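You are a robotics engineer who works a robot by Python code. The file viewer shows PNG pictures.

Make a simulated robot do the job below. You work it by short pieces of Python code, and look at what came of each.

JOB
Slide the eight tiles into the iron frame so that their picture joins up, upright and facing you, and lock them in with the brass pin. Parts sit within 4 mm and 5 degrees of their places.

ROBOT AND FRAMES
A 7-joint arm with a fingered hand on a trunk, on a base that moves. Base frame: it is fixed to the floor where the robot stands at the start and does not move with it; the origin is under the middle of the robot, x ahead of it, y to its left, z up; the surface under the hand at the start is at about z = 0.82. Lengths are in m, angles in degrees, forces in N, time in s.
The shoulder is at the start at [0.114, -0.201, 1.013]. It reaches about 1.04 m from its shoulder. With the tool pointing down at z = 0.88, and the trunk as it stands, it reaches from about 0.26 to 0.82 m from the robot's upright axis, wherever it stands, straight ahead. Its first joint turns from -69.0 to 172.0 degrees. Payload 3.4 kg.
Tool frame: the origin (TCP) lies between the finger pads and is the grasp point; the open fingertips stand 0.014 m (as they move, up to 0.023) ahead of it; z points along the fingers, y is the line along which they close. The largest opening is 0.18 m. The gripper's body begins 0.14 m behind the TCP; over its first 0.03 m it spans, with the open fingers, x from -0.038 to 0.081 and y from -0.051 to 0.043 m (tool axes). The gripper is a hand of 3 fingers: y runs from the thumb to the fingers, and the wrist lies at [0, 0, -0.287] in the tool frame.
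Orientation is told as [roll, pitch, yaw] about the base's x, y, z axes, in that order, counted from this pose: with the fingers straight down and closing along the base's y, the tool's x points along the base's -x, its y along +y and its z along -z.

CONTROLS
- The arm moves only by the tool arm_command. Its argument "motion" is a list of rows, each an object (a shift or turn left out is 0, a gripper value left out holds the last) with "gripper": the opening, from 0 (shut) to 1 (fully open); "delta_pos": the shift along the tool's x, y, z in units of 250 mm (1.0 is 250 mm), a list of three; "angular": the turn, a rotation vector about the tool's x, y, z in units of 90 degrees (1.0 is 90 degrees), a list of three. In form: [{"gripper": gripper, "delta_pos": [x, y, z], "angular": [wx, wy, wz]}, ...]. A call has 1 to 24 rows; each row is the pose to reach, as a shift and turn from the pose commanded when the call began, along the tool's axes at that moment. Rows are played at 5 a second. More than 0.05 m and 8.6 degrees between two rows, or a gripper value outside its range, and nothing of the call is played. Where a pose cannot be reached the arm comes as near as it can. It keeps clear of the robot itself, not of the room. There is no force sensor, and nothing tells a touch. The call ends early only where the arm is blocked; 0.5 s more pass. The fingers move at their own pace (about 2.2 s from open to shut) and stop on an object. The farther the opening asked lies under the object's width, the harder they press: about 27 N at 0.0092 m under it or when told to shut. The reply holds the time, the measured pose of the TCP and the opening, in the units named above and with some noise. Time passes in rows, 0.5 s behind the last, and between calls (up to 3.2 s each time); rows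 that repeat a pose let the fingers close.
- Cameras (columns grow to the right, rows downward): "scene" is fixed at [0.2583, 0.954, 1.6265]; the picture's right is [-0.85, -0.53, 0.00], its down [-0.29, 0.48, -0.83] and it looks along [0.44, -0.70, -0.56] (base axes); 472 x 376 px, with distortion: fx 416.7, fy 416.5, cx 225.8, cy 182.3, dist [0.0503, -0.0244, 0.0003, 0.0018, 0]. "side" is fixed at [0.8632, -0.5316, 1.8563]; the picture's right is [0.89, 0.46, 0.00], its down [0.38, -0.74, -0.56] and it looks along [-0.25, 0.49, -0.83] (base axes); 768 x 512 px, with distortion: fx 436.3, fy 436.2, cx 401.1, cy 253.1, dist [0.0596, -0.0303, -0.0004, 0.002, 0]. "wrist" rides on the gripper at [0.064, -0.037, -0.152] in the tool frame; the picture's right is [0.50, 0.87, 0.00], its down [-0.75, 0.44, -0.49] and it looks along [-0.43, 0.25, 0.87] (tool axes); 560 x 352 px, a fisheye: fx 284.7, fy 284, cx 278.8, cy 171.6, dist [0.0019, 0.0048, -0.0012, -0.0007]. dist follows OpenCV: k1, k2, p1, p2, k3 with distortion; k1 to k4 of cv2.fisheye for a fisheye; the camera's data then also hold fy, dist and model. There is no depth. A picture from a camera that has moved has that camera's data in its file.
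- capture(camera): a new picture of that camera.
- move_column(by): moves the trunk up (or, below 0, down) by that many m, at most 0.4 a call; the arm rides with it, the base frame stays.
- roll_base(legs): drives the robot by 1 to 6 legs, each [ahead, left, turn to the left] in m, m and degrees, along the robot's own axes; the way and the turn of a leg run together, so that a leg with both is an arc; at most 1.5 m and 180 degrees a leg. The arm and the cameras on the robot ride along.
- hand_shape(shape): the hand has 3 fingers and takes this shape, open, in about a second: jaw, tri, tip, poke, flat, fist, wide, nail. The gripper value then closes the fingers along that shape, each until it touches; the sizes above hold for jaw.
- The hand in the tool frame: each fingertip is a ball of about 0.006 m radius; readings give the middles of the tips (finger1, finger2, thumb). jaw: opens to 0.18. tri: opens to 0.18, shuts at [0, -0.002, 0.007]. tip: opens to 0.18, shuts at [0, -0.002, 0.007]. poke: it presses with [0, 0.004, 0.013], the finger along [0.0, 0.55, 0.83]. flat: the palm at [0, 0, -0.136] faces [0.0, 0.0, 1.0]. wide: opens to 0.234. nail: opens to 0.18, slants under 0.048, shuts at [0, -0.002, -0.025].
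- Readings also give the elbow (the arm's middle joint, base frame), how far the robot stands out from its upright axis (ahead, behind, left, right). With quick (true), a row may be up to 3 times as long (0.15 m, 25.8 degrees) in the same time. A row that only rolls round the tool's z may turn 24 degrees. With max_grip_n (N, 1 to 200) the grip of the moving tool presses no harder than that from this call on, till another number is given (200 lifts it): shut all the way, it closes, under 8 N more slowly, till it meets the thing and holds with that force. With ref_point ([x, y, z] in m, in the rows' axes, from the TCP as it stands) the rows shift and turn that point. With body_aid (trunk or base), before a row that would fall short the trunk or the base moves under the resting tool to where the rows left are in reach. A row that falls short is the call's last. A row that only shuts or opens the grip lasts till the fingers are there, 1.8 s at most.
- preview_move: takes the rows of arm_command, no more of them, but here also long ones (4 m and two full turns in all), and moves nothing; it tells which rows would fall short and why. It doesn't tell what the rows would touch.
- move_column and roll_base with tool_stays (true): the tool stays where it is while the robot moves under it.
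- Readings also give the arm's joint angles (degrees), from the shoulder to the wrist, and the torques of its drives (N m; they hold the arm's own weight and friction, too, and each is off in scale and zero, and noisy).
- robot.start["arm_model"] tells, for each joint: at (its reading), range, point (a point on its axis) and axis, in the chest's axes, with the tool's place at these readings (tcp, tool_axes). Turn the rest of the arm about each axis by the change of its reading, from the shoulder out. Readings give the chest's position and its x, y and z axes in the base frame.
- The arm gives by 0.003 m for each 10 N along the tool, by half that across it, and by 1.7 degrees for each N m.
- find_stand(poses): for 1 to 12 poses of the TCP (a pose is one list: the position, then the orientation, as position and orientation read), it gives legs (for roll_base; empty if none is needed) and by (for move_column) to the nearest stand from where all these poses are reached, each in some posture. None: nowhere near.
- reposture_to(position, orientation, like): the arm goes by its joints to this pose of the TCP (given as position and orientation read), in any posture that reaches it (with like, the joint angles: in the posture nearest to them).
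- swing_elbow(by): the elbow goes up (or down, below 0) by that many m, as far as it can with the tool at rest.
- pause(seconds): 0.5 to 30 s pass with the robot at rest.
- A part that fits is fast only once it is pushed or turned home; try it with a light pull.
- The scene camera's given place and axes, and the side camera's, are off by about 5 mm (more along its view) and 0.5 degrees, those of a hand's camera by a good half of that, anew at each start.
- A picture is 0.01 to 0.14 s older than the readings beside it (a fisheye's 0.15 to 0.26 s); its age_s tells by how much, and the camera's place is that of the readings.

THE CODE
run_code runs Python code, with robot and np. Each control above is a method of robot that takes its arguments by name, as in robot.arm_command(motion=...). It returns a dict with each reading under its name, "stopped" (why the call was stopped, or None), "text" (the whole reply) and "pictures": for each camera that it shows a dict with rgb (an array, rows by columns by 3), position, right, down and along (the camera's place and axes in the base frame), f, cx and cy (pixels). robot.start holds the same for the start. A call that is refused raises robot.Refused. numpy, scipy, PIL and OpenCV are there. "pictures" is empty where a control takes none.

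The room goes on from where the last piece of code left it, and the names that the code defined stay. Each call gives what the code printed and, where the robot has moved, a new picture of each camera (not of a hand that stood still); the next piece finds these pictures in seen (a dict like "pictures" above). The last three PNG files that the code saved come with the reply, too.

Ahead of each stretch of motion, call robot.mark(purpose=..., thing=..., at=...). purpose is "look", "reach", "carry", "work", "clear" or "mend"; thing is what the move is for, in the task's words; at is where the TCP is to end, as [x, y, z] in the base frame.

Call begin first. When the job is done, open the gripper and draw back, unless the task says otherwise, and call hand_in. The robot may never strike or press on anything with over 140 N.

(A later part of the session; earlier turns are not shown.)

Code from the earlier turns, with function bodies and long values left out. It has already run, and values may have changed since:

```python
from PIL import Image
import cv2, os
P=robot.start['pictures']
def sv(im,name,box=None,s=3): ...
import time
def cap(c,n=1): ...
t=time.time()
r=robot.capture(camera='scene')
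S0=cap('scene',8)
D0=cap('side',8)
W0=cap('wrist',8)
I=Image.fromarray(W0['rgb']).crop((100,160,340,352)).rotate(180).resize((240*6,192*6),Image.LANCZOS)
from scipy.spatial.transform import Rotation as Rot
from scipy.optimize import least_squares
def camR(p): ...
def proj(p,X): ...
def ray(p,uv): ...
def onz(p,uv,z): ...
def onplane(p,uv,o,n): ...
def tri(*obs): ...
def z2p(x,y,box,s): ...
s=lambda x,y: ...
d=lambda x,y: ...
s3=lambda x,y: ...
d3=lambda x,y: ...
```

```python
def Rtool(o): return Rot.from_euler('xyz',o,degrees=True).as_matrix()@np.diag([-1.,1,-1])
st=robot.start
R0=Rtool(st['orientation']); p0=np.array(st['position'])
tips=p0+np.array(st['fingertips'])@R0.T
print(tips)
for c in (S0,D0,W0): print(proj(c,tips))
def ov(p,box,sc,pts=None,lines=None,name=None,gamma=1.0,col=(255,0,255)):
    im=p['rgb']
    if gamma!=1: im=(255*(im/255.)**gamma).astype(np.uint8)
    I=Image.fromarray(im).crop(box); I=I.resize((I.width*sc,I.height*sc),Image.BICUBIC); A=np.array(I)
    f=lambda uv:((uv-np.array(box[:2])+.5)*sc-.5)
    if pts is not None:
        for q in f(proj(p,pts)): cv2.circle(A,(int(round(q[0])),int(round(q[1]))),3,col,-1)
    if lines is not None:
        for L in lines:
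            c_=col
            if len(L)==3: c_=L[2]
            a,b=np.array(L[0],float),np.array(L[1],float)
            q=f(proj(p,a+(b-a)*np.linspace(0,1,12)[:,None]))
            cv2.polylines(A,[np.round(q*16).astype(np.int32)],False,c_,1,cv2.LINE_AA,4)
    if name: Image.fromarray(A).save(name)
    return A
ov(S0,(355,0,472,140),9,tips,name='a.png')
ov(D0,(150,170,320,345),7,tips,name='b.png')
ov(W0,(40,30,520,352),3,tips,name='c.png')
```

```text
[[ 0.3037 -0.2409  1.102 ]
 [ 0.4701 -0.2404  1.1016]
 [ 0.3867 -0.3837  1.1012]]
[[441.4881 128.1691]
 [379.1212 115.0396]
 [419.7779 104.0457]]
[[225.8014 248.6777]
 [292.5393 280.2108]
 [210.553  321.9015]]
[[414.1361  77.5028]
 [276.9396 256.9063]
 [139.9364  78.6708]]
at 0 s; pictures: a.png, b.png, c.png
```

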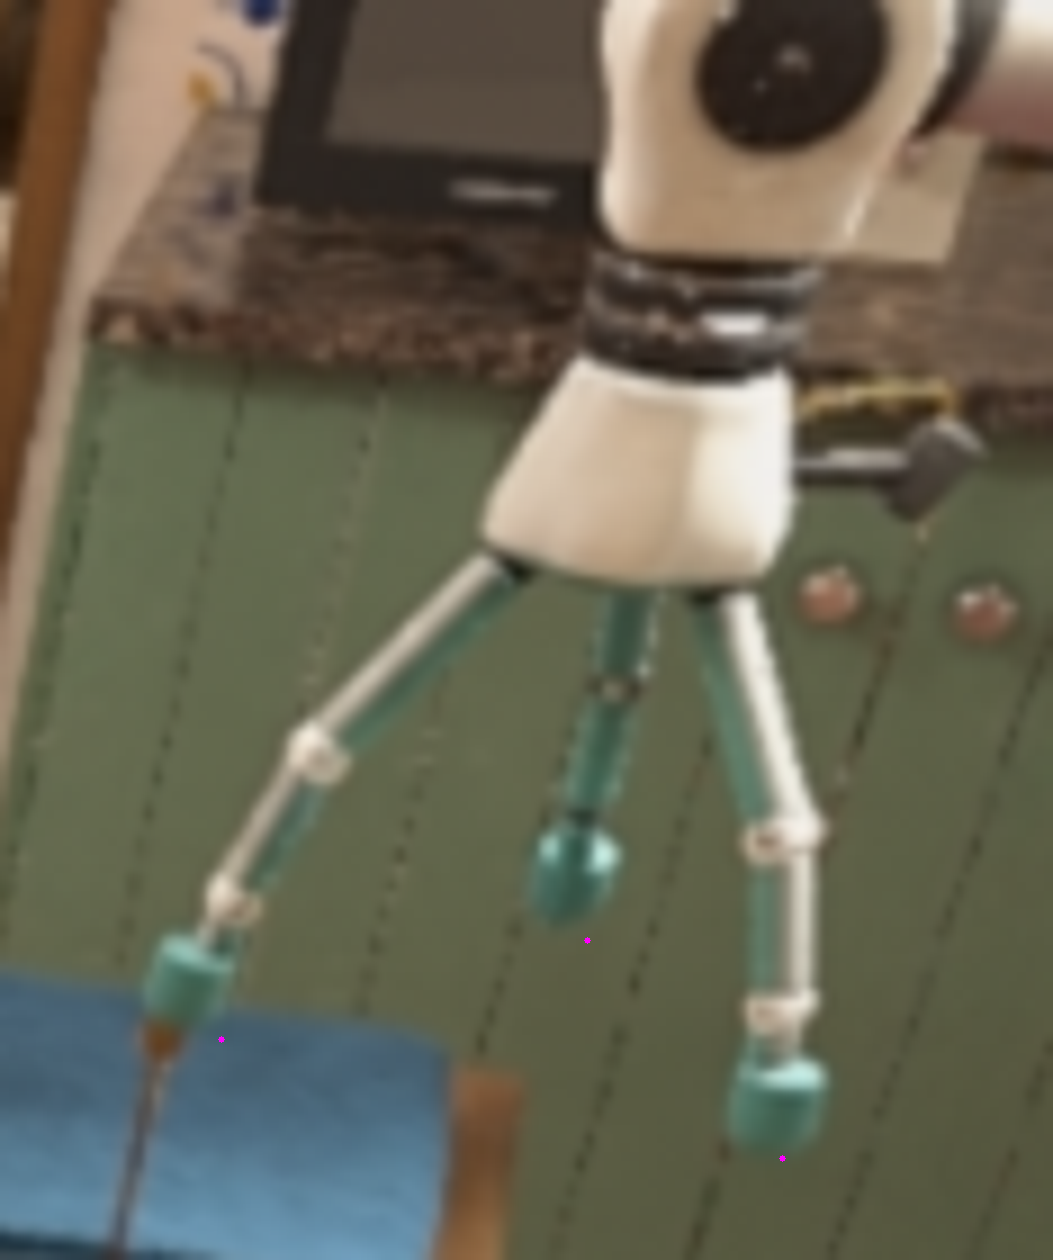

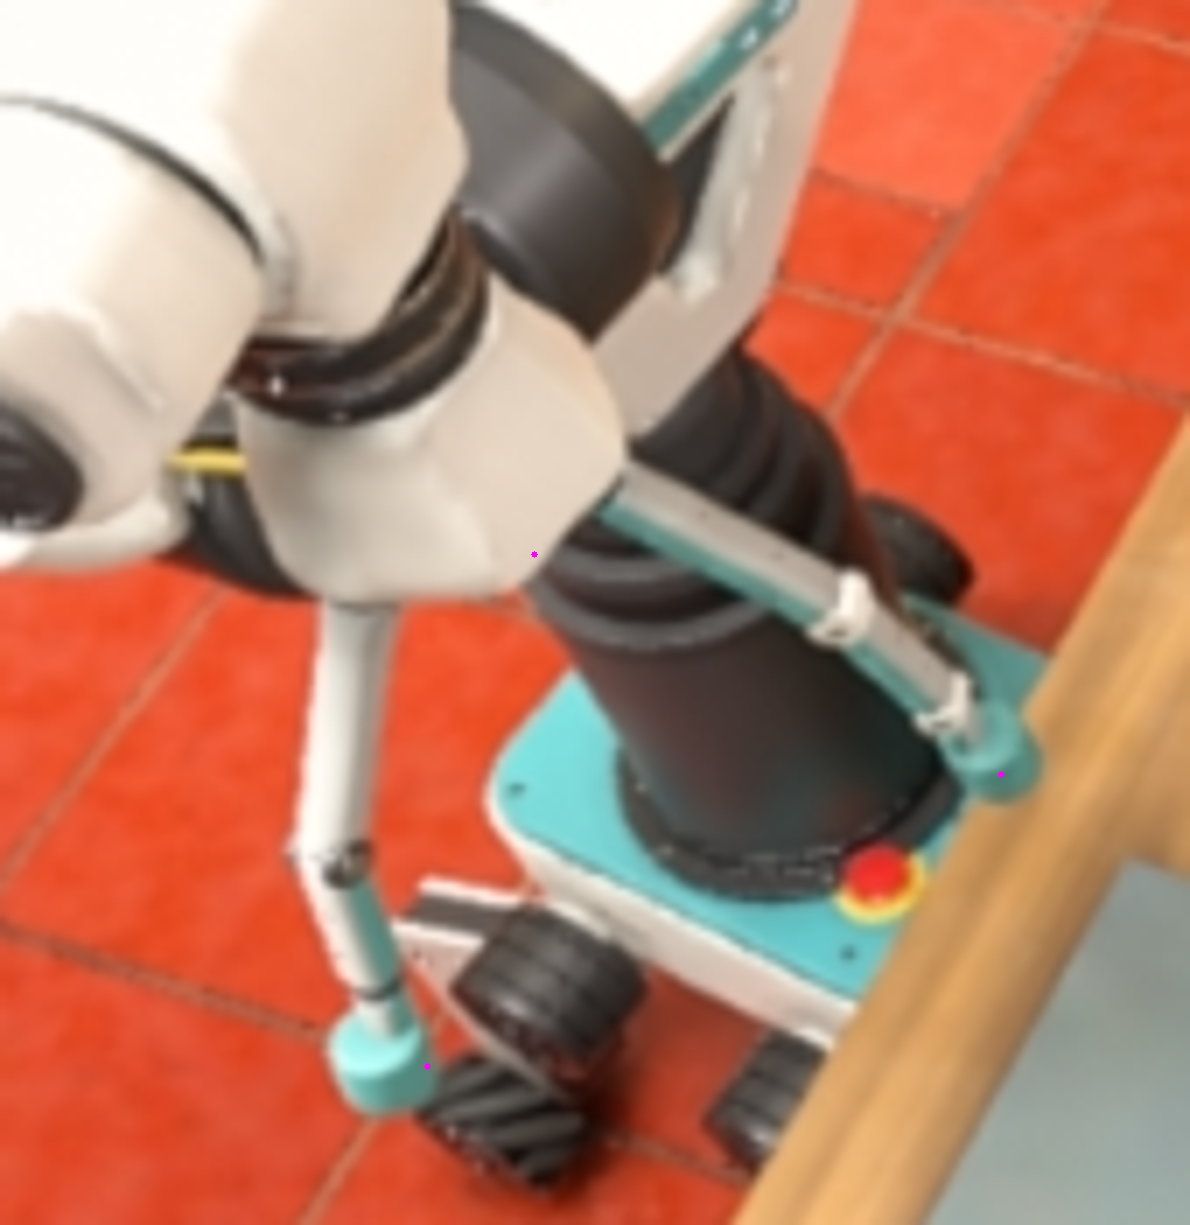

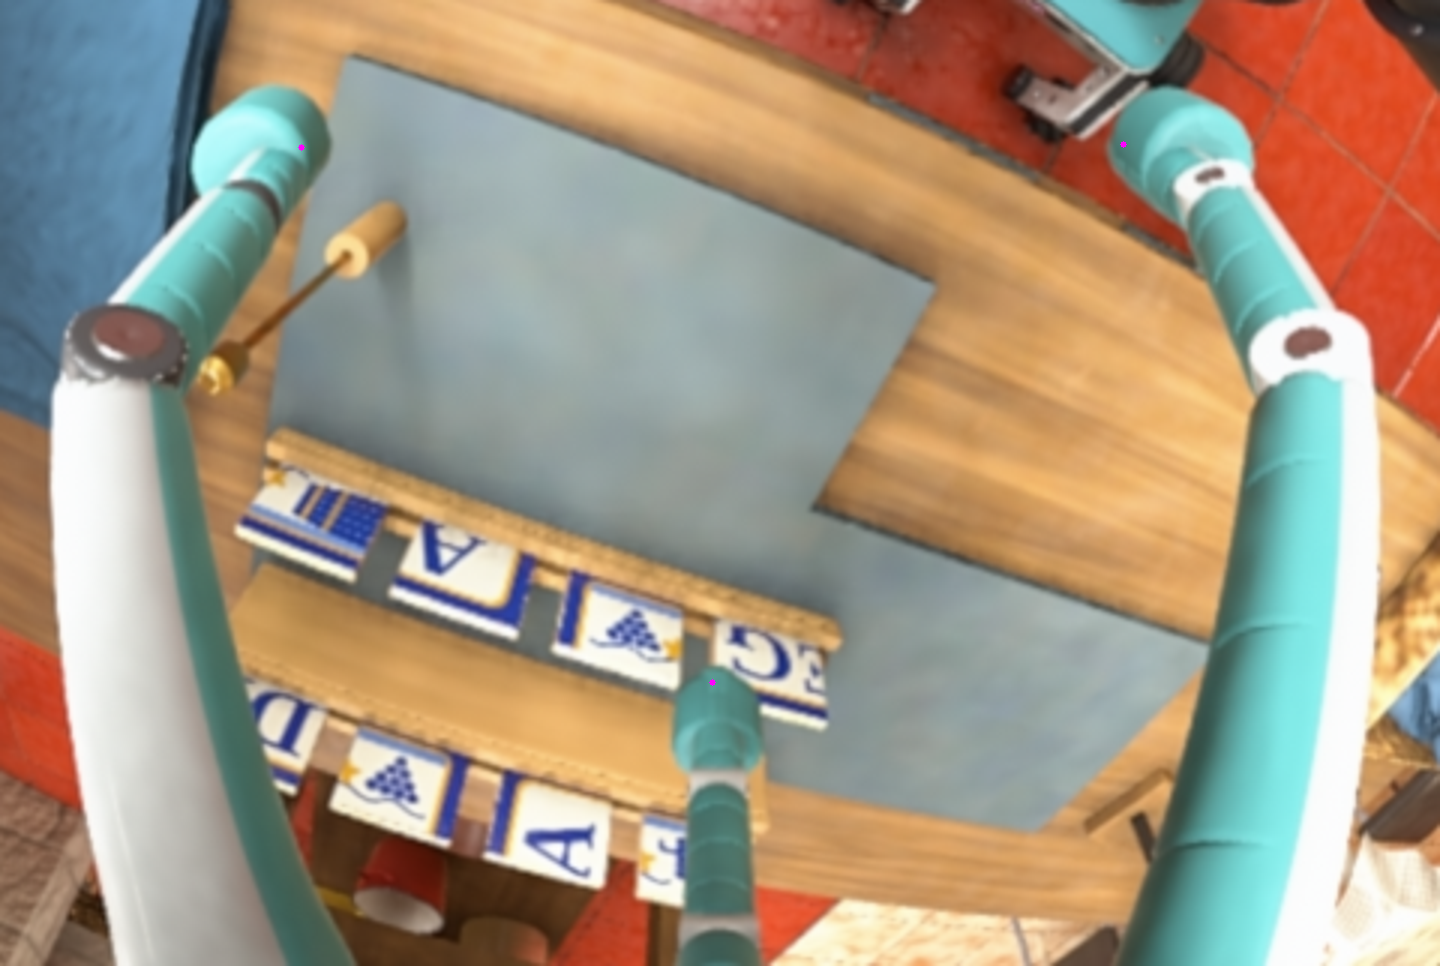

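```python
s8=lambda x,y:z2p(x,y,(240,90),8); d6=lambda x,y:z2p(x,y,(320,275),6)
w6=lambda x,y: z2p(1439-x,1151-y,(100,160),6)
obs={
'tophole':dict(S=s(131,722),D=d(787,107)),
'midhole':dict(S=s(187,922),D=d(724,291)),
'topclosed':dict(S=s(957,116),D=d(392,614)),
'boardnear':dict(S=s(1110,597),D=d(160,988)),
'boardfar':dict(S=s(115,1152),D=d(770,548)),
'm1':dict(S=s3(855,836),D=d3(645,467)),
'm2':dict(S=s8(657,864),D=d6(280,214),W=w6(178,912)),
'm3':dict(S=s3(1120,631),D=d3(332,731),W=s3(1055,375)),
'm4':dict(S=s8(1182,547),D=d3(130,1105),W=s3(470,147)),
'holder':dict(S=s8(1011,443),D=d3(234,1056),W=s3(468,346)),
'F1L':dict(S=s8(422,688),D=d6(513,92),W=w6(147,482)),
'F1R':dict(S=s8(476,595),D=d6(452,246)),
'F2L':dict(S=s8(490,567),D=d6(429,297),W=w6(443,560)),
'F2R':dict(S=s8(541,481),D=d6(360,471),W=w6(694,635)),
'F3L':dict(S=s8(550,457),D=d6(338,527),W=w6(765,662)),
'F3R':dict(S=s8(596,385),D=d6(257,722),W=w6(1020,745)),
'F4L':dict(S=s8(614,360),D=d6(233,783),W=w6(1090,778)),
'F4R':dict(S=s8(657,292),D=d6(144,1002),W=w6(1327,868)),
'B1L':dict(S=s8(140,455),D=d6(817,93)),
'B1R':dict(S=s8(206,374),D=d6(762,265),W=w6(528,142)),
'B2L':dict(S=s8(224,347),D=d6(740,319),W=w6(595,160)),
'B2R':dict(S=s8(281,277),D=d6(679,511),W=w6(832,218)),
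'B3L':dict(S=s8(303,250),D=d6(657,571),W=w6(903,243)),
'B3R':dict(S=s8(354,184),D=d6(586,785),W=w6(1140,318)),
'B4L':dict(S=s8(372,165),D=d6(561,858),W=w6(1208,347)),
'B4R':dict(S=s8(421,104),D=d6(483,1100)),
}
def adj(p,x):
    q=dict(p); R=Rot.from_rotvec(x[3:6]).as_matrix()
    q['position']=p['position']+x[:3]
    for k in('right','down','along'): q[k]=R@p[k]
    return q
C0={'S':S0,'D':D0,'W':W0}; names=list(obs)
X0=np.array([tri(*[(C0[c],uv) for c,uv in obs[n].items()])[0] for n in names])
def res(x):
    C={c:adj(C0[c],x[6*i:6*i+6]) for i,c in enumerate('SDW')}
    X=x[18:].reshape(-1,3); r=[]
    for n,Xi in zip(names,X):
        for c,uv in obs[n].items(): r+=list((proj(C[c],Xi)[0]-uv)/0.4)
    sg=np.array([.005]*3+[.007]*3+[.005]*3+[.007]*3+[.0025]*3+[.005]*3)
    return np.r_[r,x[:18]/sg]
o=least_squares(res,np.r_[np.zeros(18),X0.ravel()],loss='soft_l1')
print(o.x[:18].reshape(3,6), np.sqrt(np.mean(o.fun**2)))
PT=dict(zip(names,o.x[18:].reshape(-1,3)))
for n in names: print(n,PT[n])
SA,DA,WA=[adj(C0[c],o.x[6*i:6*i+6]) for i,c in enumerate('SDW')]
for t in ['F1','F2','F3','F4','B1','B2','B3','B4']: print(t,np.linalg.norm(PT[t+'L']-PT[t+'R']))
print('table edge',onz(DA,[d3(0,1175),d3(300,650),d3(520,260),d3(790,180),d3(1142,250),d3(950,1380)],0.825))
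print('rack F',onz(SA,[s8(435,885),s8(365,872)],0.83),'rack B',onz(SA,[s8(150,812),s8(85,800)],0.83))
print('rackF top',tri((SA,s8(365,822)),(DA,d6(556,155))), 'rackB top',tri((SA,s8(88,618)),(DA,d6(846,160))),tri((SA,s8(155,625)),(DA,d6(772,138))))
print('wheel',onz(WA,[s3(940,75),s3(1125,175)],0.1))
```

```text
[[-0.0021  0.0009  0.0005  0.0049  0.0003 -0.008 ]
 [ 0.      0.0029 -0.0017 -0.002   0.0009 -0.0063]
 [ 0.0005 -0.0009  0.0003 -0.0003 -0.0009  0.0014]] 0.4383543440549798
tophole [0.7381 0.6657 1.0417]
midhole [0.7388 0.6655 0.9616]
topclosed [0.7002 0.3554 1.0412]
boardnear [0.6502 0.347  0.8381]
boardfar [0.7859 0.6793 0.8398]
m1 [0.5122 0.2511 0.8324]
m2 [ 0.5549 -0.1233  0.8335]
m3 [ 0.3978 -0.1443  0.8319]
m4 [ 0.4382 -0.4761  0.8333]
holder [ 0.5099 -0.4194  0.895 ]
F1L [ 0.6382 -0.0661  0.9205]
F1R [ 0.6476 -0.1388  0.9211]
F2L [ 0.65   -0.1617  0.9213]
F2R [ 0.6594 -0.2362  0.922 ]
F3L [ 0.6621 -0.2576  0.9208]
F3R [ 0.6712 -0.3318  0.9224]
F4L [ 0.6729 -0.3537  0.9215]
F4R [ 0.6819 -0.4272  0.9225]
B1L [ 0.7572 -0.0527  0.9951]
B1R [ 0.7667 -0.1261  0.9945]
B2L [ 0.7684 -0.1485  0.9946]
B2R [ 0.7784 -0.2219  0.9949]
B3L [ 0.7798 -0.2444  0.9951]
B3R [ 0.7889 -0.3174  0.9959]
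B4L [ 0.7913 -0.34    0.995 ]
B4R [ 0.8002 -0.4127  0.9951]
F1 0.07328778702399487
F2 0.07510006273182986
F3 0.07484101754794296
F4 0.07404288064877575
B1 0.0740115424489383
B2 0.07408410856018434
B3 0.07359520067895513
B4 0.0731964804544112
table edge [[ 0.3826 -0.5554  0.825 ]
 [ 0.3207 -0.0845  0.825 ]
 [ 0.2481  0.4677  0.825 ]
 [ 0.4704  0.7339  0.825 ]
 [ 0.8744  0.7954  0.825 ]
 [ 1.0377 -0.3666  0.825 ]]
rack F [[ 0.6254 -0.068   0.83  ]
 [ 0.6528 -0.0616  0.83  ]] rack B [[ 0.7455 -0.0539  0.83  ]
 [ 0.7724 -0.0477  0.83  ]]
rackF top (array([ 0.6527, -0.055 ,  0.8588]), [0.16, 0.2]) rackB top (array([ 0.7698, -0.0371,  0.9256]), [0.31, 0.42]) (array([ 0.7414, -0.0423,  0.9286]), [0.12, 0.18])
wheel [[ 0.2511 -0.2096  0.1   ]
 [ 0.2249  0.0786  0.1   ]]
at 0 s; pictures: none, as the robot has not moved
```

```python
AM=robot.start['arm_model']
qat=np.array(AM['at']); qr=np.array(AM['range']); jp=np.array(AM['point']); ja=np.array(AM['axis']); ja=ja/np.linalg.norm(ja,axis=1)[:,None]
Rt0=np.array(AM['tool_axes']).T; U_,_,V_=np.linalg.svd(Rt0); Rt0=U_@V_
def rodr(a,t):
    K=np.array([[0,-a[2],a[1]],[a[2],0,-a[0]],[-a[1],a[0],0]]); return np.eye(3)+np.sin(t)*K+(1-np.cos(t))*K@K
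def fk(q,cp,cR,full=False):
    R=cR.copy(); t=np.array(cp,float).copy(); pts=[];axs=[]
    for i in range(7):
        pts.append(R@jp[i]+t); axs.append(R@ja[i])
        Ri=rodr(ja[i],np.radians(q[i]-qat[i])); t=t+R@(jp[i]-Ri@jp[i]); R=R@Ri
    p=R@np.array(AM['tcp'])+t
    return (p,R@Rt0,np.array(pts),np.array(axs)) if full else (p,R@Rt0)
cp0=np.array(st['chest position']); cR0=np.array(st['chest axes']).T
print(fk(qat,cp0,cR0,True))
ez=np.array([0,0,1.])
def un(psi): a=np.radians(psi); return np.array([-np.sin(a),np.cos(a),0]),np.array([np.cos(a),np.sin(a),0])
def Rgrip(psi,phi,opt='A'):
    u,n=un(psi); f=np.radians(phi); z=-(np.cos(f)*ez+np.sin(f)*u); y=n if opt=='A' else -n
    return np.stack([np.cross(y,z),y,z],1)
def eul(R): return Rot.from_matrix(R@np.diag([-1.,1,-1])).as_euler('xyz',degrees=True)
def pose(p,R): return [float(v) for v in list(p)+list(eul(R))]
TC={t:(PT[t+'L']+PT[t+'R'])/2-ez*0.0375 for t in ['F1','F2','F3','F4','B1','B2','B3','B4']}
uf,nf=un(-7)
H=np.array([0.738,0.666,0])
for opt in 'AB':
    ins=[pose(H+uf*a+ez*z,Rgrip(-7,25,opt)) for a in(0.07,-0.04) for z in(0.925,1.005)]
    g=[pose(TC[t],Rgrip(7.2,25,opt)) for t in ['F1','F3','B1','B4']]
    for nm,ps in(('ins',ins),('g',g),('both',ins+g[:1]),('all',ins+g)):
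        r=robot.find_stand(poses=ps); print(opt,nm,r['text'] if r else r)
```

```text
(array([ 0.3828, -0.282 ,  1.1126]), array([[-1.    ,  0.0001,  0.002 ],
       [ 0.0001,  1.    , -0.0035],
       [-0.002 , -0.0035, -1.    ]]), array([[ 0.1141, -0.1254,  1.0125],
       [ 0.1141, -0.2003,  1.0125],
       [ 0.0903, -0.2703,  1.1012],
       [ 0.0645, -0.4292,  1.3195],
       [ 0.1732, -0.4141,  1.3634],
       [ 0.3822, -0.2811,  1.3998],
       [ 0.3823, -0.2812,  1.3447]]), array([[-0.    , -1.    ,  0.    ],
       [-0.9659, -0.    , -0.2588],
       [-0.2058, -0.6066,  0.7679],
       [-0.3236,  0.7828,  0.5314],
       [ 0.9455,  0.2882,  0.1513],
       [-0.291 ,  0.9567, -0.004 ],
       [ 0.002 , -0.0035, -1.    ]]))
A ins legs: [[0.15, 0.975, 0.0]]
by: 0.0
A g legs: [[0.0, 0.0, 30.0]]
by: 0.0
A both legs: [[1.2, 0.45, 0.0], [0.0, 0.0, -90.0]]
by: 0.2
A all legs: [[1.2, 0.45, 0.0], [0.0, 0.0, -90.0]]
by: 0.2
B ins legs: [[0.15, 0.975, 0.0]]
by: 0.0
B g legs: [[0.0, 0.0, 30.0]]
by: 0.0
B both legs: [[1.2, 0.45, 0.0], [0.0, 0.0, -90.0]]
by: 0.2
B all legs: [[1.2, 0.45, 0.0], [0.0, 0.0, -90.0]]
by: 0.2
at 0 s; pictures: scene, wrist, side
```

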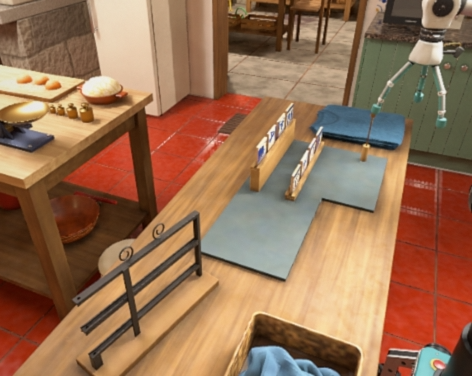

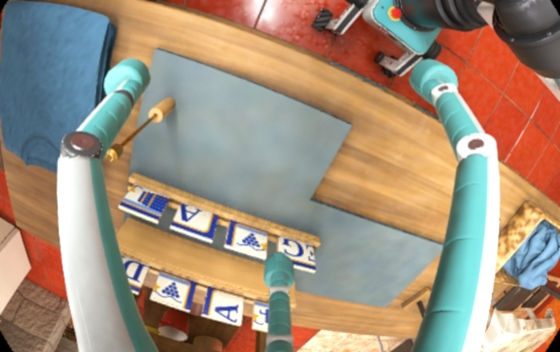

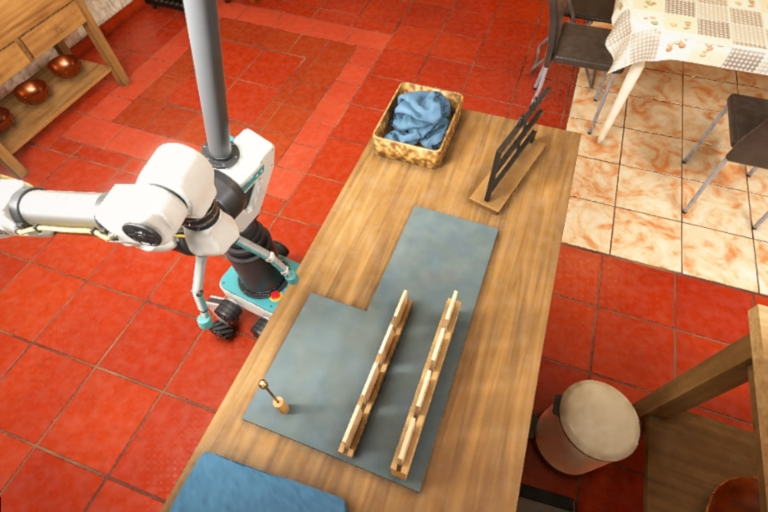

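```python
def chest(x,y,h,cz=1.018,cx=0.101,pit=18.7):
    Rz=Rot.from_euler('z',h,degrees=True).as_matrix()
    return np.array([x,y,0])+Rz@np.array([cx,-0.004,cz]), Rz@Rot.from_euler('y',pit,degrees=True).as_matrix()
qm=qr.mean(1); qh=(qr[:,1]-qr[:,0])/2
def ik(p,R,cp,cR,q0,it=60,nullg=0.3):
    q=np.array(q0,float)
    for k in range(it):
        pp,RR,pts,axs=fk(q,cp,cR,True)
        e=np.r_[p-pp,0.3*Rot.from_matrix(R@RR.T).as_rotvec()]
        J=np.vstack([np.cross(axs,pp-pts).T,0.3*axs.T])
        Ji=J.T@np.linalg.inv(J@J.T+1e-4*np.eye(6))
        g=-((q-qm)/qh)**5
        dq=Ji@e+((np.eye(7)-np.linalg.pinv(J)@J)@g*nullg if k<it-10 else 0)
        m=np.abs(dq).max()
        if m>0.3: dq*=0.3/m
        q=np.clip(q+np.degrees(dq),qr[:,0],qr[:,1])
    pp,RR,pts,axs=fk(q,cp,cR,True)
    err=np.linalg.norm(p-pp)+0.3*np.linalg.norm(Rot.from_matrix(R@RR.T).as_rotvec())
    return q,err,np.minimum(q-qr[:,0],qr[:,1]-q).min(),pts[3]
seeds={'N+':[40,120,10,70,-40,90,120],'N-':[40,120,10,70,-40,90,-140],'Fl':[40,90,10,70,100,-90,10],'Fl2':[60,60,40,70,60,-90,10]}
def rep(nm,p,R,ch,sd=None):
    for k,s_ in seeds.items():
        if sd and k not in sd: continue
        q,e,m,el=ik(p,R,*ch,s_)
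        if e<0.002: print(' ',nm,k,np.round(q),'m%.0f'%m,'el',np.round(el,2))
for trunk in [dict(),dict(cz=1.2,cx=0.07,pit=11)]:
    print('TRUNK',trunk)
    for stand in [(0,0.1,7),(0,0.1,30)]:
        print(stand); ch=chest(*stand,**trunk)
        for t in['F2','B1','B4']: rep(t,TC[t]+ez*.01,Rgrip(7.2,25),ch)
    for stand in [(0.15,0.975,0),(-0.1,0.95,30),(0.25,1.1,0)]:
        print(stand); ch=chest(*stand,**trunk)
        for phi in(25,90): rep('ins%d'%phi,H+uf*.05+ez*.93,Rgrip(-7,phi),ch)
```

```text
TRUNK {}
(0, 0.1, 7)
  F2 N- [ -22.  136.   40.   91.  -78.   93. -150.] m11 el [ 0.38 -0.31  1.22]
  F2 Fl [ 139.   55. -109.  113.   94. -110.   53.] m5 el [ 0.39 -0.35  1.13]
  F2 Fl2 [ 139.   55. -109.  113.   94. -110.   53.] m5 el [ 0.39 -0.35  1.13]
  B1 Fl2 [ 140.   28. -111.   80.  100. -108.   44.] m7 el [ 0.46 -0.2   1.19]
  B4 N+ [-30. 145.  25.  41. -66.  88. 167.] m2 el [ 0.42 -0.26  1.21]
  B4 Fl [-32. 139.  45.  65.  98. -94.  11.] m8 el [ 0.42 -0.29  1.19]
  B4 Fl2 [ 133.   47. -103.   65.   78. -107.   11.] m8 el [ 0.43 -0.31  1.12]
(0, 0.1, 30)
  F2 N- [  26.  125.  -15.  102.  -79.   90. -153.] m19 el [ 0.36 -0.29  1.23]
  B1 N- [  -7.  132.   20.   75.  -74.   99. -157.] m15 el [ 0.46 -0.19  1.24]
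  B1 Fl [ -4. 132.  23.  97. 110. -98.  44.] m15 el [ 0.45 -0.19  1.25]
  B4 N+ [  1. 138. -37.  57. -43.  73. 160.] m9 el [ 0.43 -0.19  1.27]
  B4 Fl [ 12. 123.  -7.  77. 100. -89.  10.] m24 el [ 0.41 -0.27  1.21]
(0.15, 0.975, 0)
  ins25 N- [ -26.  146.   51.   90.  -70.  101. -133.] m1 el [0.51 0.58 1.24]
  ins25 Fl [ 145.   40. -109.  111.  110. -109.   71.] m6 el [0.52 0.55 1.2 ]
  ins25 Fl2 [ 145.   40. -109.  111.  110. -109.   71.] m6 el [0.52 0.55 1.2 ]
(-0.1, 0.95, 30)
  ins25 N- [ -26.  135.   23.   47.  -71.   99. -161.] m11 el [0.42 0.72 1.19]
  ins25 Fl [-24. 133.  29.  71. 108. -99.  41.] m14 el [0.41 0.71 1.2 ]
  ins90 Fl2 [  79.   10.   21.   38. -105. -106.   -7.] m9 el [0.44 0.94 0.85]
(0.25, 1.1, 0)
  ins25 N- [  -1.  131.   27.  108.  -72.   96. -141.] m16 el [0.48 0.62 1.25]
  ins25 Fl [  2. 131.  31. 129. 114. -94.  59.] m15 el [0.47 0.62 1.26]
TRUNK {'cz': 1.2, 'cx': 0.07, 'pit': 11}
(0, 0.1, 7)
  F2 N- [ -48.  139.   37.   88.  -85.   76. -142.] m8 el [ 0.41 -0.29  1.33]
  F2 Fl [ 107.   54. -106.  110.   76.  -98.   56.] m17 el [ 0.4  -0.35  1.22]
  F2 Fl2 [ 107.   54. -106.  110.   76.  -98.   56.] m17 el [ 0.4  -0.35  1.22]
  B1 Fl [ 114.   30. -109.   82.   87.  -98.   49.] m17 el [ 0.47 -0.21  1.27]
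  B1 Fl2 [ 114.   30. -109.   82.   87.  -98.   49.] m17 el [ 0.47 -0.21  1.27]
  B4 Fl [-54. 139.  40.  67.  97. -76.  19.] m8 el [ 0.42 -0.29  1.31]
  B4 Fl2 [103.  49. -93.  66.  68. -96.  16.] m19 el [ 0.42 -0.32  1.21]
(0, 0.1, 30)
  F2 N- [  58.   88.  -49.  102. -112.  103. -146.] m12 el [ 0.4  -0.34  1.19]
  F2 Fl [ -10.   89.   12.  123.   70. -103.   55.] m12 el [ 0.39 -0.35  1.19]
  F2 Fl2 [ -10.   89.   12.  123.   70. -103.   55.] m12 el [ 0.39 -0.35  1.19]
  B1 N- [ -34.  129.   22.   78.  -78.   83. -148.] m18 el [ 0.49 -0.18  1.36]
  B1 Fl [ 114.   67. -105.  101.   80. -107.   54.] m8 el [ 0.5  -0.24  1.23]
  B1 Fl2 [ 114.   67. -105.  101.   80. -107.   54.] m8 el [ 0.5  -0.24  1.23]
  B4 Fl [-12. 112.  -2.  82.  91. -76.  22.] m35 el [ 0.43 -0.3   1.32]
  B4 Fl2 [  73.   84.  -58.   81.   63. -101.   16.] m14 el [ 0.42 -0.33  1.18]
(0.15, 0.975, 0)
  ins25 Fl [ 117.   40. -112.  112.   91.  -99.   76.] m16 el [0.54 0.55 1.28]
  ins25 Fl2 [ 117.   40. -112.  112.   91.  -99.   76.] m16 el [0.54 0.55 1.28]
  ins90 Fl2 [  39.  -19.   -7.   59. -103. -112.   -0.] m3 el [0.44 0.9  0.89]
(-0.1, 0.95, 30)
  ins25 N- [ -53.  135.   24.   46.  -66.   83. -156.] m12 el [0.44 0.72 1.3 ]
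  ins25 Fl [ 105.   57. -101.   70.   79. -102.   48.] m13 el [0.43 0.67 1.21]
  ins25 Fl2 [ 105.   57. -101.   70.   78. -102.   48.] m13 el [0.43 0.67 1.21]
(0.25, 1.1, 0)
  ins25 N- [ -33.  131.   28.  109.  -85.   79. -129.] m16 el [0.54 0.62 1.37]
  ins25 Fl [ 114.   66. -108.  131.   82. -106.   71.] m9 el [0.52 0.56 1.23]
  ins25 Fl2 [ 114.   66. -108.  131.   82. -106.   71.] m9 el [0.52 0.56 1.23]
  ins90 Fl2 [  21.  -11.   -4.   89. -101. -101.  -11.] m12 el [0.44 0.97 0.83]
at 0 s; pictures: none, as the robot has not moved
```

```python
LOG=[]
def keep(r,show=True):
    global cur
    cur=r; LOG.append({k:v for k,v in r.items() if k!='pictures'})
    if show:
        print('t',r['t'],'stopped',r['stopped'],'pos',r['position'],'ori',r['orientation'],'gap',r['finger_gap'])
        print(' q',r['joint angles'],'base',r['robot x, y, heading'],'elbow',r['elbow'])
    return r
VIEWS={'w0':dict(p=W0,r=robot.start)}
robot.mark(purpose='reach',thing='tile with the right-hand grapes',at=[float(v) for v in TC['F2']+ez*.01])
r=keep(robot.move_column(by=0.25)); print(r['text'])
```

```text
t 3.6 stopped None pos [0.3865, -0.2886, 1.3602] ori [0.2, 0.0, 0.0] gap 0.1799
 q [3.0, 147.1, 11.7, 94.3, -31.9, 94.2, 102.2] base [-0.003, 0.0002, -0.0] elbow [0.0504, -0.4055, 1.5948]
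t: 3.6
position: [0.3865, -0.2886, 1.3602]
orientation: [0.2, 0.0, 0.0]
finger_gap: 0.1799
shape: jaw
fingertips: [[0.0831, 0.0472, 0.0072], [-0.0833, 0.0477, 0.0073], [0.0001, -0.0956, 0.0074]]
joint angles: [3.0, 147.1, 11.7, 94.3, -31.9, 94.2, 102.2]
joint torques: [7.55, 11.29, 4.44, -6.05, 0.63, 0.14, 0.0]
elbow: [0.0504, -0.4055, 1.5948]
trunk travel left (down, up): [-0.375, 0.167]
robot x, y, heading: [-0.003, 0.0002, -0.0]
stands out: [0.479, 0.256, 0.239, 0.489]
chest position: [0.0107, -0.0059, 1.267]
chest axes: [[0.9997, 0.0001, -0.0261], [0.0, 1.0, 0.0045], [0.0261, -0.0045, 0.9996]]
at 4 s; pictures: scene, wrist, side
```

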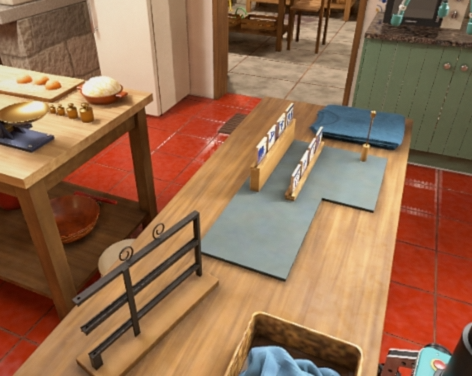

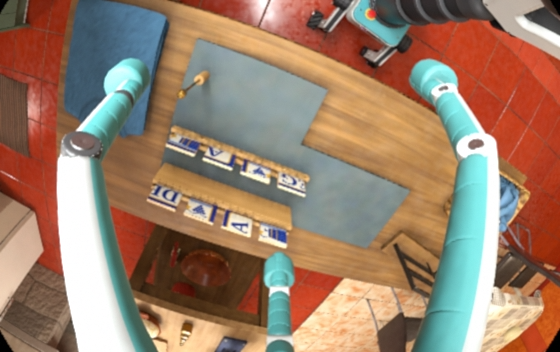

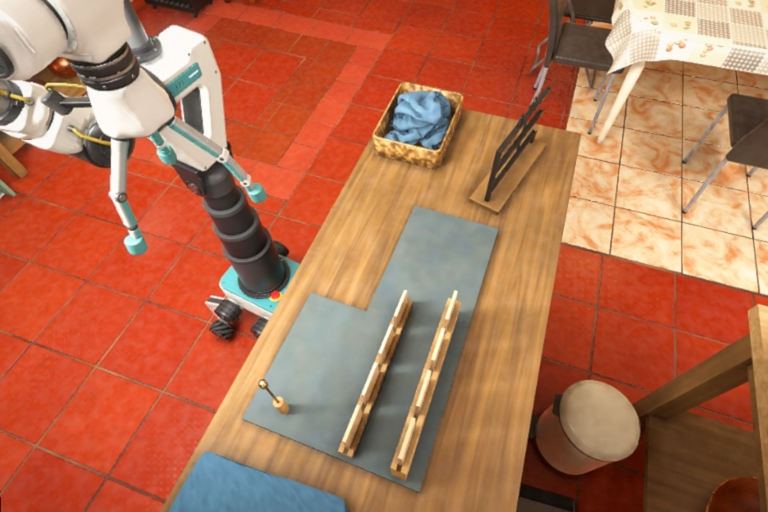

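```python
W1=cap('wrist',8); VIEWS['w1']=dict(p=W1,r=cur); S1=cap('scene',8); D1=cap('side',8)
def rectify(p,o,ex,ey,w,h,res,name=None,src=None):
    # o top-left 3D, ex,ey unit dirs
    nx,ny=int(w/res),int(h/res)
    gx,gy=np.meshgrid(np.arange(nx)*res,np.arange(ny)*res)
    X=o+gx.reshape(-1,1)*ex+gy.reshape(-1,1)*ey
    uv=proj(p,X).astype(np.float32).reshape(ny,nx,2)
    A=cv2.remap(p['rgb'] if src is None else src,uv[...,0],uv[...,1],cv2.INTER_CUBIC)
    if name: Image.fromarray(A).save(name)
    return A
ur,nr=un(7.2)
a=rectify(W1,PT['B1L']+ur*.02+ez*.02-nr*.004,-ur,-ez,.41,.11,.0003)
b=rectify(W1,PT['F1L']+ur*.02+ez*.02-nr*.004,-ur,-ez,.41,.11,.0003)
c=rectify(W0,PT['B1L']+ur*.02+ez*.02-nr*.004,-ur,-ez,.41,.11,.0003)
e=rectify(W0,PT['F1L']+ur*.02+ez*.02-nr*.004,-ur,-ez,.41,.11,.0003)
Image.fromarray(np.vstack([a,b,c,e])).save('a.png')
sv(W1,'b.png',(280,0,460,120),7)
TR=dict(cz=1.267,cx=0.0137,pit=1.5)
E0=np.array([0.3207,-0.0845,0])
def stand(v,dist,h): 
    p=E0+ur*(v-E0@ur)-nr*dist; return (round(p[0],3),round(p[1],3),h)
seeds={'N-':[0,120,10,70,-70,90,-140],'Fl':[0,110,10,70,100,-80,10],'Fl2':[90,60,-80,70,80,-90,10]}
for h,dist in((52,.36),(97,.29)):
    for v in (-0.1,0.2):
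        sd=stand(v,dist,h); print('RACK',sd); ch=chest(*sd,**TR)
        for t,phi in[('F2',25),('B1',25),('B4',25),('B2',-50),('F4',-45)]: rep(t,TC[t]+ez*.01,Rgrip(7.2,phi),ch,['Fl','Fl2'])
    for v in (0.5,0.7):
        sd=stand(v,dist,h); print('FRAME',sd); ch=chest(*sd,**TR)
        for phi in(25,45): rep('ins%d'%phi,H+uf*.05+ez*.93,Rgrip(-7,phi),ch)
```

```text
RACK (np.float64(-0.039), np.float64(-0.106), 52)
  F2 Fl [  45.   85.  -60.  111.   73. -100.   71.] m15 el [ 0.47 -0.4   1.23]
  F2 Fl2 [ 64.  85. -80. 111.  74. -98.  71.] m17 el [ 0.47 -0.39  1.24]
  B1 Fl [-56. 130.  23.  79. 108. -79.  58.] m10 el [ 0.5  -0.2   1.39]
  B1 Fl2 [  94.   64. -102.   80.   81. -102.   60.] m13 el [ 0.52 -0.26  1.27]
  B4 Fl [-11. 105. -16.  82.  89. -79.  39.] m36 el [ 0.46 -0.4   1.35]
  B4 Fl2 [ 59.  91. -69.  82.  72. -94.  36.] m21 el [ 0.46 -0.42  1.27]
  B2 Fl [ -8.  71.  32.  62. 112. -91.  12.] m24 el [ 0.43 -0.43  1.15]
  B2 Fl2 [ 66.  92. -78.  56. 150. -76.  -3.] m14 el [ 0.45 -0.43  1.27]
  F4 Fl [ 122.  115. -118.   59.  124.  -91.   -9.] m24 el [ 0.35 -0.51  1.19]
  F4 Fl2 [ 122.  115. -118.   59.  124.  -91.   -9.] m24 el [ 0.35 -0.51  1.19]
RACK (np.float64(-0.077), np.float64(0.192), 52)
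  F2 Fl [ 25. 113. -71. 100.  84. -59.  45.] m34 el [ 0.36 -0.16  1.38]
  F2 Fl2 [ 38. 111. -78. 100.  80. -64.  44.] m36 el [ 0.35 -0.18  1.36]
  B1 Fl [-10. 104. -17.  81.  88. -79.  37.] m36 el [ 0.42 -0.1   1.34]
  B1 Fl2 [ 59.  92. -68.  80.  72. -94.  35.] m21 el [ 0.42 -0.13  1.27]
FRAME (np.float64(-0.115), np.float64(0.489), 52)
FRAME (np.float64(-0.14), np.float64(0.688), 52)
RACK (np.float64(0.03), np.float64(-0.097), 97)
  F2 Fl [  -4.  131. -104.  130.   78.   -9.   92.] m14 el [0.53 0.01 1.5 ]
  F2 Fl2 [  -3.  131. -104.  130.   79.  -10.   91.] m14 el [0.53 0.   1.5 ]
  B1 Fl [ 36. 135. -90. 111. 103. -62.  63.] m12 el [ 0.54 -0.15  1.47]
  B1 Fl2 [ 38. 135. -90. 111. 102. -64.  63.] m12 el [ 0.54 -0.16  1.47]
  B4 Fl [  39.  139. -124.   95.  117.  -39.   25.] m8 el [ 0.52 -0.19  1.47]
  B4 Fl2 [  39.  139. -124.   95.  117.  -39.   25.] m8 el [ 0.52 -0.19  1.47]
RACK (np.float64(-0.008), np.float64(0.201), 97)
  B1 Fl [  41.  139. -125.   93.  117.  -40.   24.] m8 el [0.48 0.1  1.47]
  B1 Fl2 [  41.  140. -125.   93.  116.  -41.   24.] m7 el [0.48 0.1  1.47]
FRAME (np.float64(-0.045), np.float64(0.498), 97)
  ins25 N- [  10.  104.  -59.   50.  -61.   84. -131.] m31 el [0.53 0.61 1.33]
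  ins25 Fl [ 20. 104. -56.  72. 109. -85.  72.] m30 el [0.53 0.59 1.34]
  ins25 Fl2 [ 36. 103. -66.  73. 103. -89.  74.] m26 el [0.53 0.58 1.32]
  ins45 N- [  70.   79.  -93.   20. -102.  109. -139.] m6 el [0.51 0.69 1.23]
  ins45 Fl [  56.   83.  -78.   49.   86. -112.   67.] m3 el [0.52 0.67 1.23]
  ins45 Fl2 [  64.   83.  -89.   49.   88. -111.   67.] m4 el [0.52 0.67 1.23]
FRAME (np.float64(-0.07), np.float64(0.697), 97)
  ins25 N- [  50.  118. -103.   60.  -65.   76. -141.] m29 el [0.49 0.67 1.36]
  ins25 Fl [ 44. 119. -94.  82. 110. -72.  61.] m28 el [0.49 0.68 1.39]
  ins25 Fl2 [ 47. 120. -95.  83. 108. -73.  61.] m27 el [0.49 0.68 1.38]
  ins45 N- [  12.  105.  -85.   49.  -58.   83. -140.] m32 el [0.5  0.79 1.34]
  ins45 Fl [ 17. 107. -78.  71. 112. -83.  62.] m32 el [0.5  0.78 1.35]
  ins45 Fl2 [ 22. 106. -81.  72. 109. -84.  63.] m31 el [0.5  0.77 1.34]
at 4 s; pictures: a.png, b.png
```

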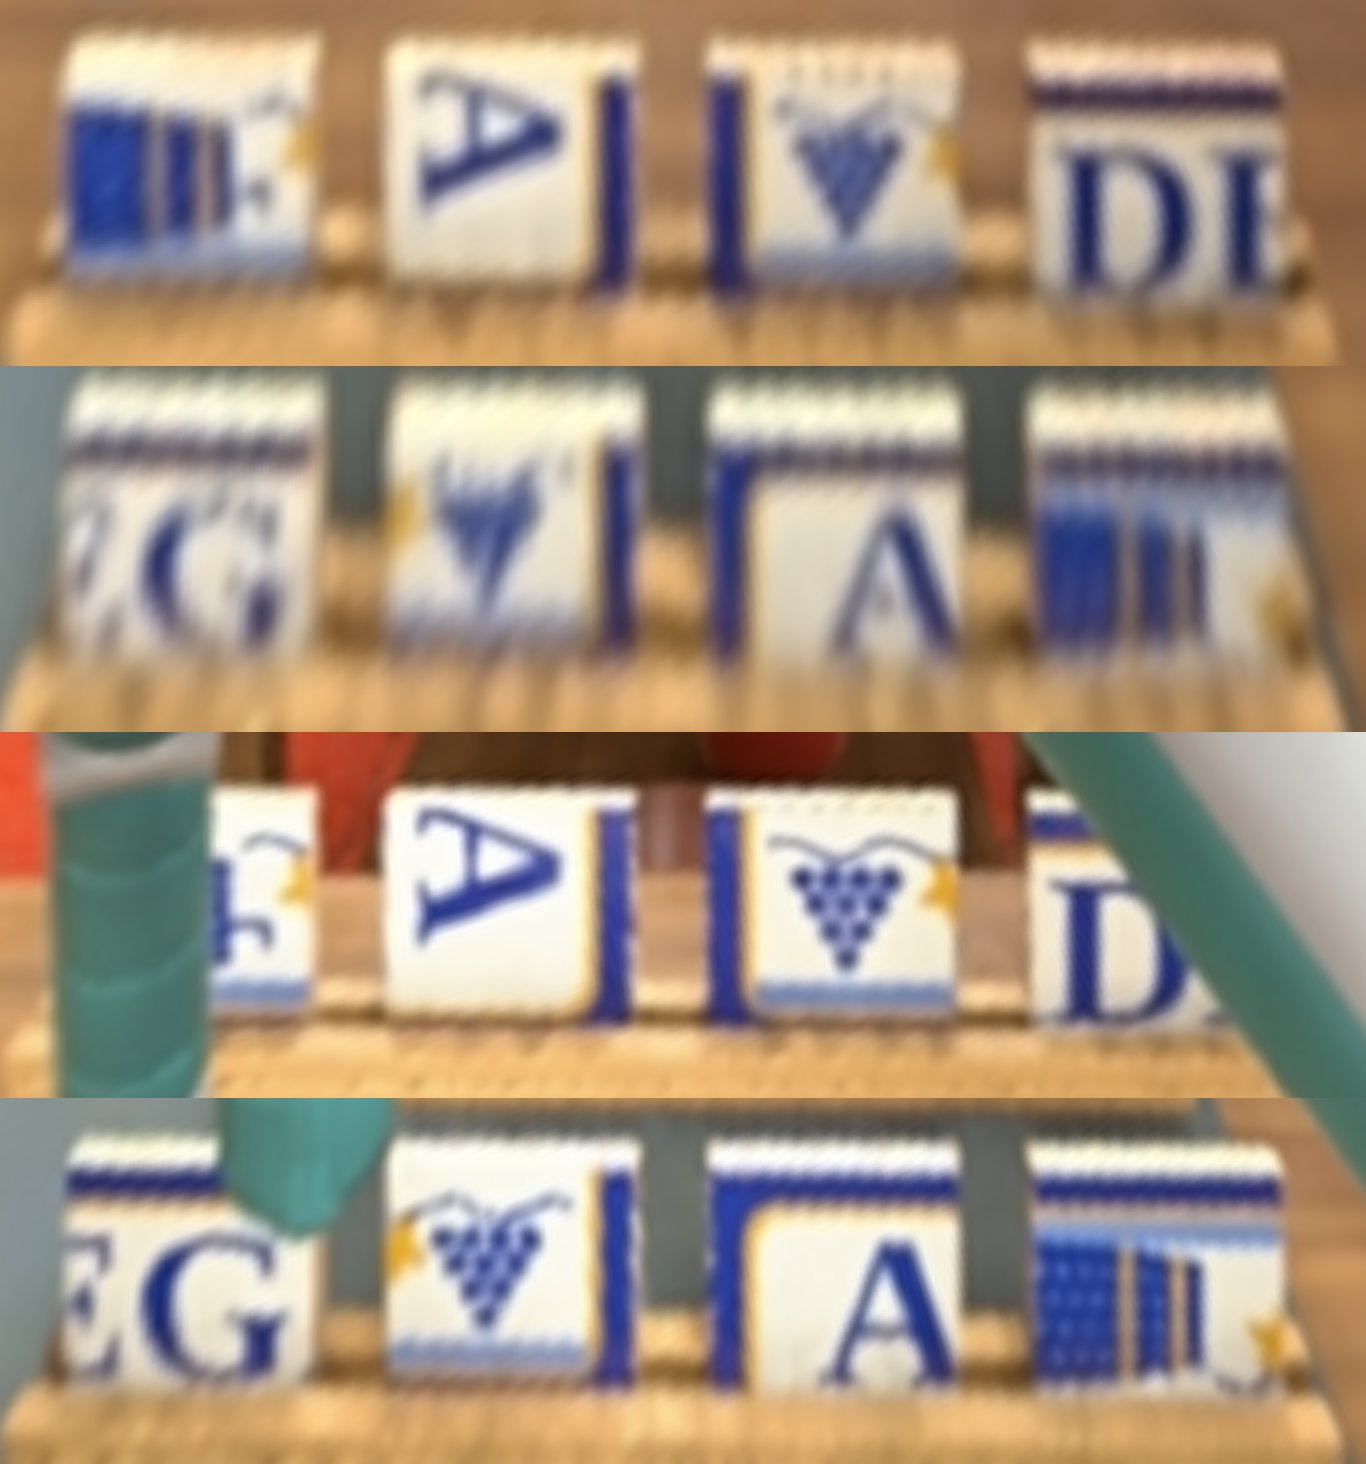

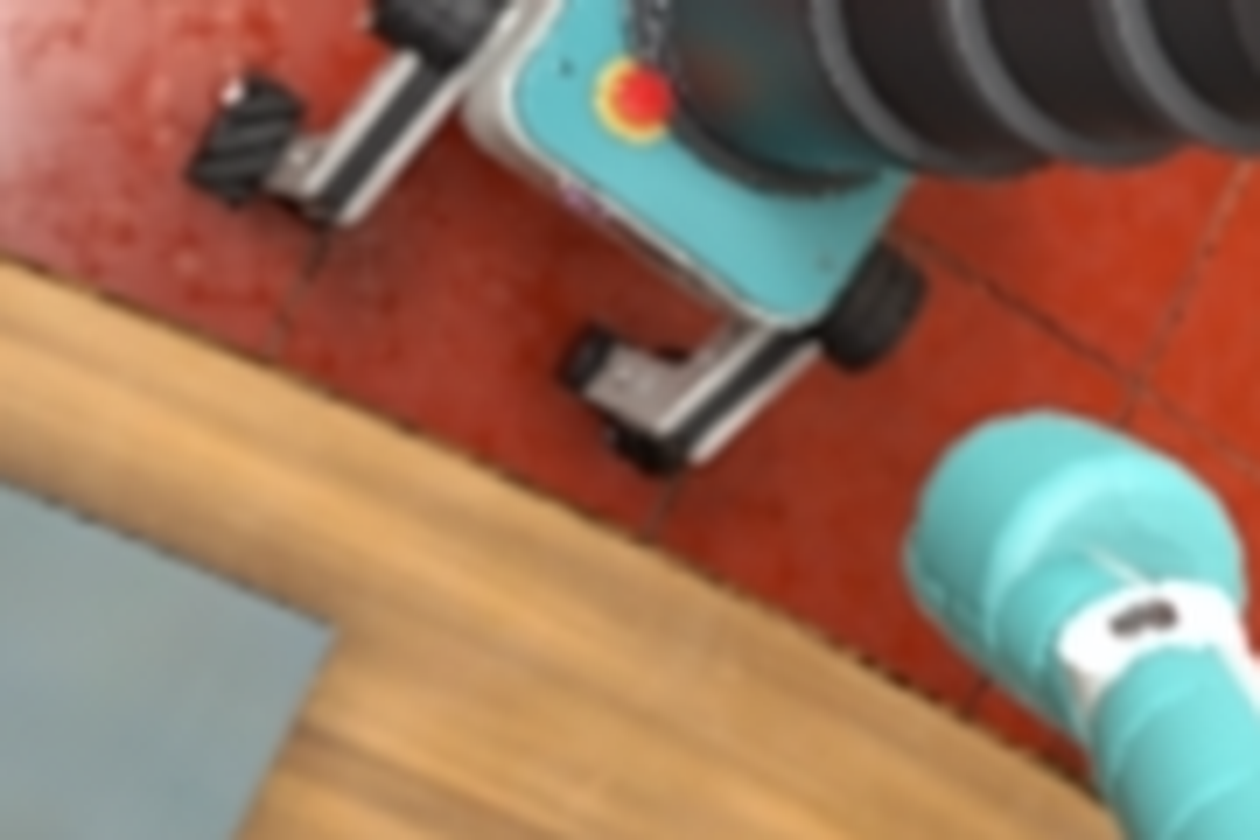

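```python
def best(p,R,ch,sds=([20,110,-60,80,100,-70,40],[30,80,-30,80,100,-90,20])):
    out=[]
    for s_ in sds:
        q,e,m,el=ik(p,R,*ch,s_,it=50)
        if e<0.002: out.append((min(m,q[3]-25),q,el))
    return max(out,key=lambda a:a[0]) if out else None
for h,dist in((72,.31),(82,.29)):
    print('==== h',h)
    for t,phi in[('F2',25),('B1',25),('B4',25),('B2',-50),('F4',-45),('F4',45)]:
        for v in(-0.45,-0.3,-0.15,0.0,0.15):
            b=best(TC[t]+ez*.01,Rgrip(7.2,phi),chest(*stand(v,dist,h),**TR))
            if b and b[0]>12: print(t,phi,v,'m%.0f'%b[0],np.round(b[1]),np.round(b[2],2))
    for phi in(25,45):
        for v in(0.5,0.6,0.7,0.8):
            b=best(H+uf*.07+ez*.93,Rgrip(-7,phi),chest(*stand(v,dist,h),**TR))
            if b: print('ins',phi,v,'m%.0f'%b[0],np.round(b[1]),np.round(b[2],2))
```

```text
==== h 72
F2 25 -0.45 m13 [  83.   70.  -96.  103.   88. -102.   98.] [ 0.64 -0.44  1.24]
F2 25 -0.3 m25 [-12. 100. -12. 119.  88. -88.  94.] [ 0.61 -0.41  1.32]
F2 25 -0.15 m17 [ 17. 117. -60. 127.  86. -66.  85.] [ 0.54 -0.32  1.42]
F2 25 0.0 m19 [ 19. 128. -83. 125.  82. -47.  74.] [ 0.49 -0.19  1.47]
F2 25 0.15 m20 [ -3. 127. -94. 115.  95. -15.  57.] [0.49 0.03 1.48]
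B1 25 -0.15 m34 [ -8. 113. -21. 101. 101. -81.  71.] [ 0.57 -0.24  1.4 ]
B1 25 0.0 m28 [ 22. 119. -59. 106.  97. -73.  60.] [ 0.52 -0.18  1.42]
B1 25 0.15 m22 [ 32. 125. -80. 101.  97. -63.  45.] [ 0.47 -0.08  1.44]
B4 25 -0.45 m34 [-11. 113. -18. 101. 101. -81.  72.] [ 0.61 -0.54  1.4 ]
B4 25 -0.3 m29 [ 21. 118. -57. 106.  97. -73.  62.] [ 0.56 -0.47  1.42]
B4 25 -0.15 m22 [ 32. 125. -79. 102.  96. -63.  47.] [ 0.5  -0.38  1.44]
B4 25 0.0 m21 [ 35. 126. -95.  88. 104. -53.  27.] [ 0.48 -0.24  1.43]
B4 25 0.15 m23 [  68.  124. -110.   61.   96.  -63.    3.] [ 0.44 -0.16  1.34]
B2 -50 -0.45 m37 [  90.  108. -101.  101.  127.  -40.   37.] [ 0.59 -0.68  1.26]
B2 -50 -0.3 m23 [ 109.  124. -106.   97.  123.  -61.   28.] [ 0.5  -0.61  1.2 ]
B2 -50 -0.15 m15 [ 113.  132. -100.   83.  123.  -80.   15.] [ 0.44 -0.48  1.18]
B2 -50 0.0 m16 [112. 128. -94.  54. 122. -99.  -3.] [ 0.45 -0.32  1.19]
F4 -45 -0.45 m12 [  90.  135. -110.  117.  125.  -43.   23.] [ 0.46 -0.81  1.26]
F4 45 -0.3 m21 [ -9. 113. -41. 123.  86. -79.  92.] [ 0.59 -0.4   1.4 ]
F4 45 -0.15 m21 [  6. 120. -75. 123.  75. -62.  86.] [ 0.55 -0.29  1.43]
F4 45 0.0 m26 [ -3. 121. -93. 115.  68. -36.  85.] [ 0.53 -0.13  1.44]
F4 45 0.15 m36 [ -11.  111. -110.   96.   59.  -10.   92.] [0.53 0.01 1.38]
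ins 25 0.5 m11 [  83.   54.  -91.   40.   82. -104.   64.] [0.49 0.61 1.23]
ins 25 0.6 m12 [  80.   71.  -89.   61.   83. -103.   68.] [0.51 0.6  1.24]
ins 25 0.7 m12 [  57.   83.  -65.   70.   79. -103.   65.] [0.49 0.61 1.24]
ins 25 0.8 m30 [ -3. 100. -27.  73.  97. -85.  59.] [0.47 0.67 1.32]
ins 45 0.7 m5 [  78.   67.  -99.   50.   78. -110.   60.] [0.49 0.72 1.22]
ins 45 0.8 m6 [  63.   79.  -82.   59.   72. -109.   57.] [0.48 0.73 1.22]
==== h 82
F2 25 -0.45 m12 [  49.   84.  -61.  112.   87. -103.  102.] [ 0.66 -0.44  1.24]
F2 25 -0.3 m17 [  9. 115. -48. 127.  94. -69.  97.] [ 0.61 -0.34  1.41]
F2 25 0.0 m15 [ -7. 132. -94. 128.  76. -14.  87.] [ 0.53 -0.01  1.5 ]
F2 25 0.15 m27 [ -18.  120. -106.  116.   97.   11.   62.] [0.55 0.15 1.43]
B1 25 -0.3 m31 [-16. 112. -12.  97. 105. -84.  79.] [ 0.62 -0.27  1.39]
B1 25 -0.15 m28 [ 20. 119. -55. 109. 101. -76.  72.] [ 0.58 -0.23  1.43]
B1 25 0.0 m18 [ 33. 129. -79. 111.  98. -65.  60.] [ 0.52 -0.15  1.46]
B1 25 0.15 m14 [ 26. 133. -96. 104. 107. -46.  41.] [0.49 0.01 1.49]
B4 25 -0.45 m29 [ 19. 118. -53. 109. 101. -76.  73.] [ 0.62 -0.52  1.43]
B4 25 -0.3 m19 [ 33. 128. -78. 112.  98. -66.  61.] [ 0.56 -0.44  1.46]
B4 25 -0.15 m14 [ 26. 133. -94. 105. 106. -47.  43.] [ 0.52 -0.29  1.49]
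B4 25 0.0 m14 [  40.  133. -112.   89.  110.  -45.   22.] [ 0.49 -0.2   1.45]
B2 -50 -0.45 m21 [  99.  126. -105.  108.  119.  -44.   41.] [ 0.58 -0.68  1.23]
F4 45 -0.45 m23 [-19. 112. -26. 121.  97. -83. 100.] [ 0.64 -0.42  1.38]
F4 45 -0.3 m15 [  5. 119. -67. 129.  85. -68.  96.] [ 0.6  -0.34  1.43]
F4 45 -0.15 m17 [ -0. 124. -90. 127.  72. -44.  94.] [ 0.57 -0.19  1.46]
F4 45 0.0 m29 [  -7.  118. -112.  114.   51.  -19.  106.] [ 0.57 -0.04  1.42]
F4 45 0.15 m20 [-46.  99. -92.  94. 138.   7.  31.] [0.59 0.12 1.29]
ins 25 0.5 m10 [  76.   76.  -84.   62.   85. -105.   74.] [0.54 0.57 1.24]
ins 25 0.6 m14 [  23.   89.  -34.   74.   86. -101.   73.] [0.53 0.58 1.26]
ins 25 0.7 m35 [ 10. 107. -49.  80. 106. -80.  66.] [0.5  0.65 1.36]
ins 25 0.8 m36 [ 27. 111. -72.  81. 107. -74.  59.] [0.48 0.71 1.37]
ins 45 0.6 m3 [  77.   73.  -98.   53.   83. -112.   67.] [0.52 0.69 1.23]
ins 45 0.7 m4 [  41.   86.  -61.   66.   79. -111.   67.] [0.52 0.69 1.24]
ins 45 0.8 m27 [ -9. 103. -40.  72. 101. -88.  63.] [0.5  0.78 1.33]
at 4 s; pictures: none, as the robot has not moved
```

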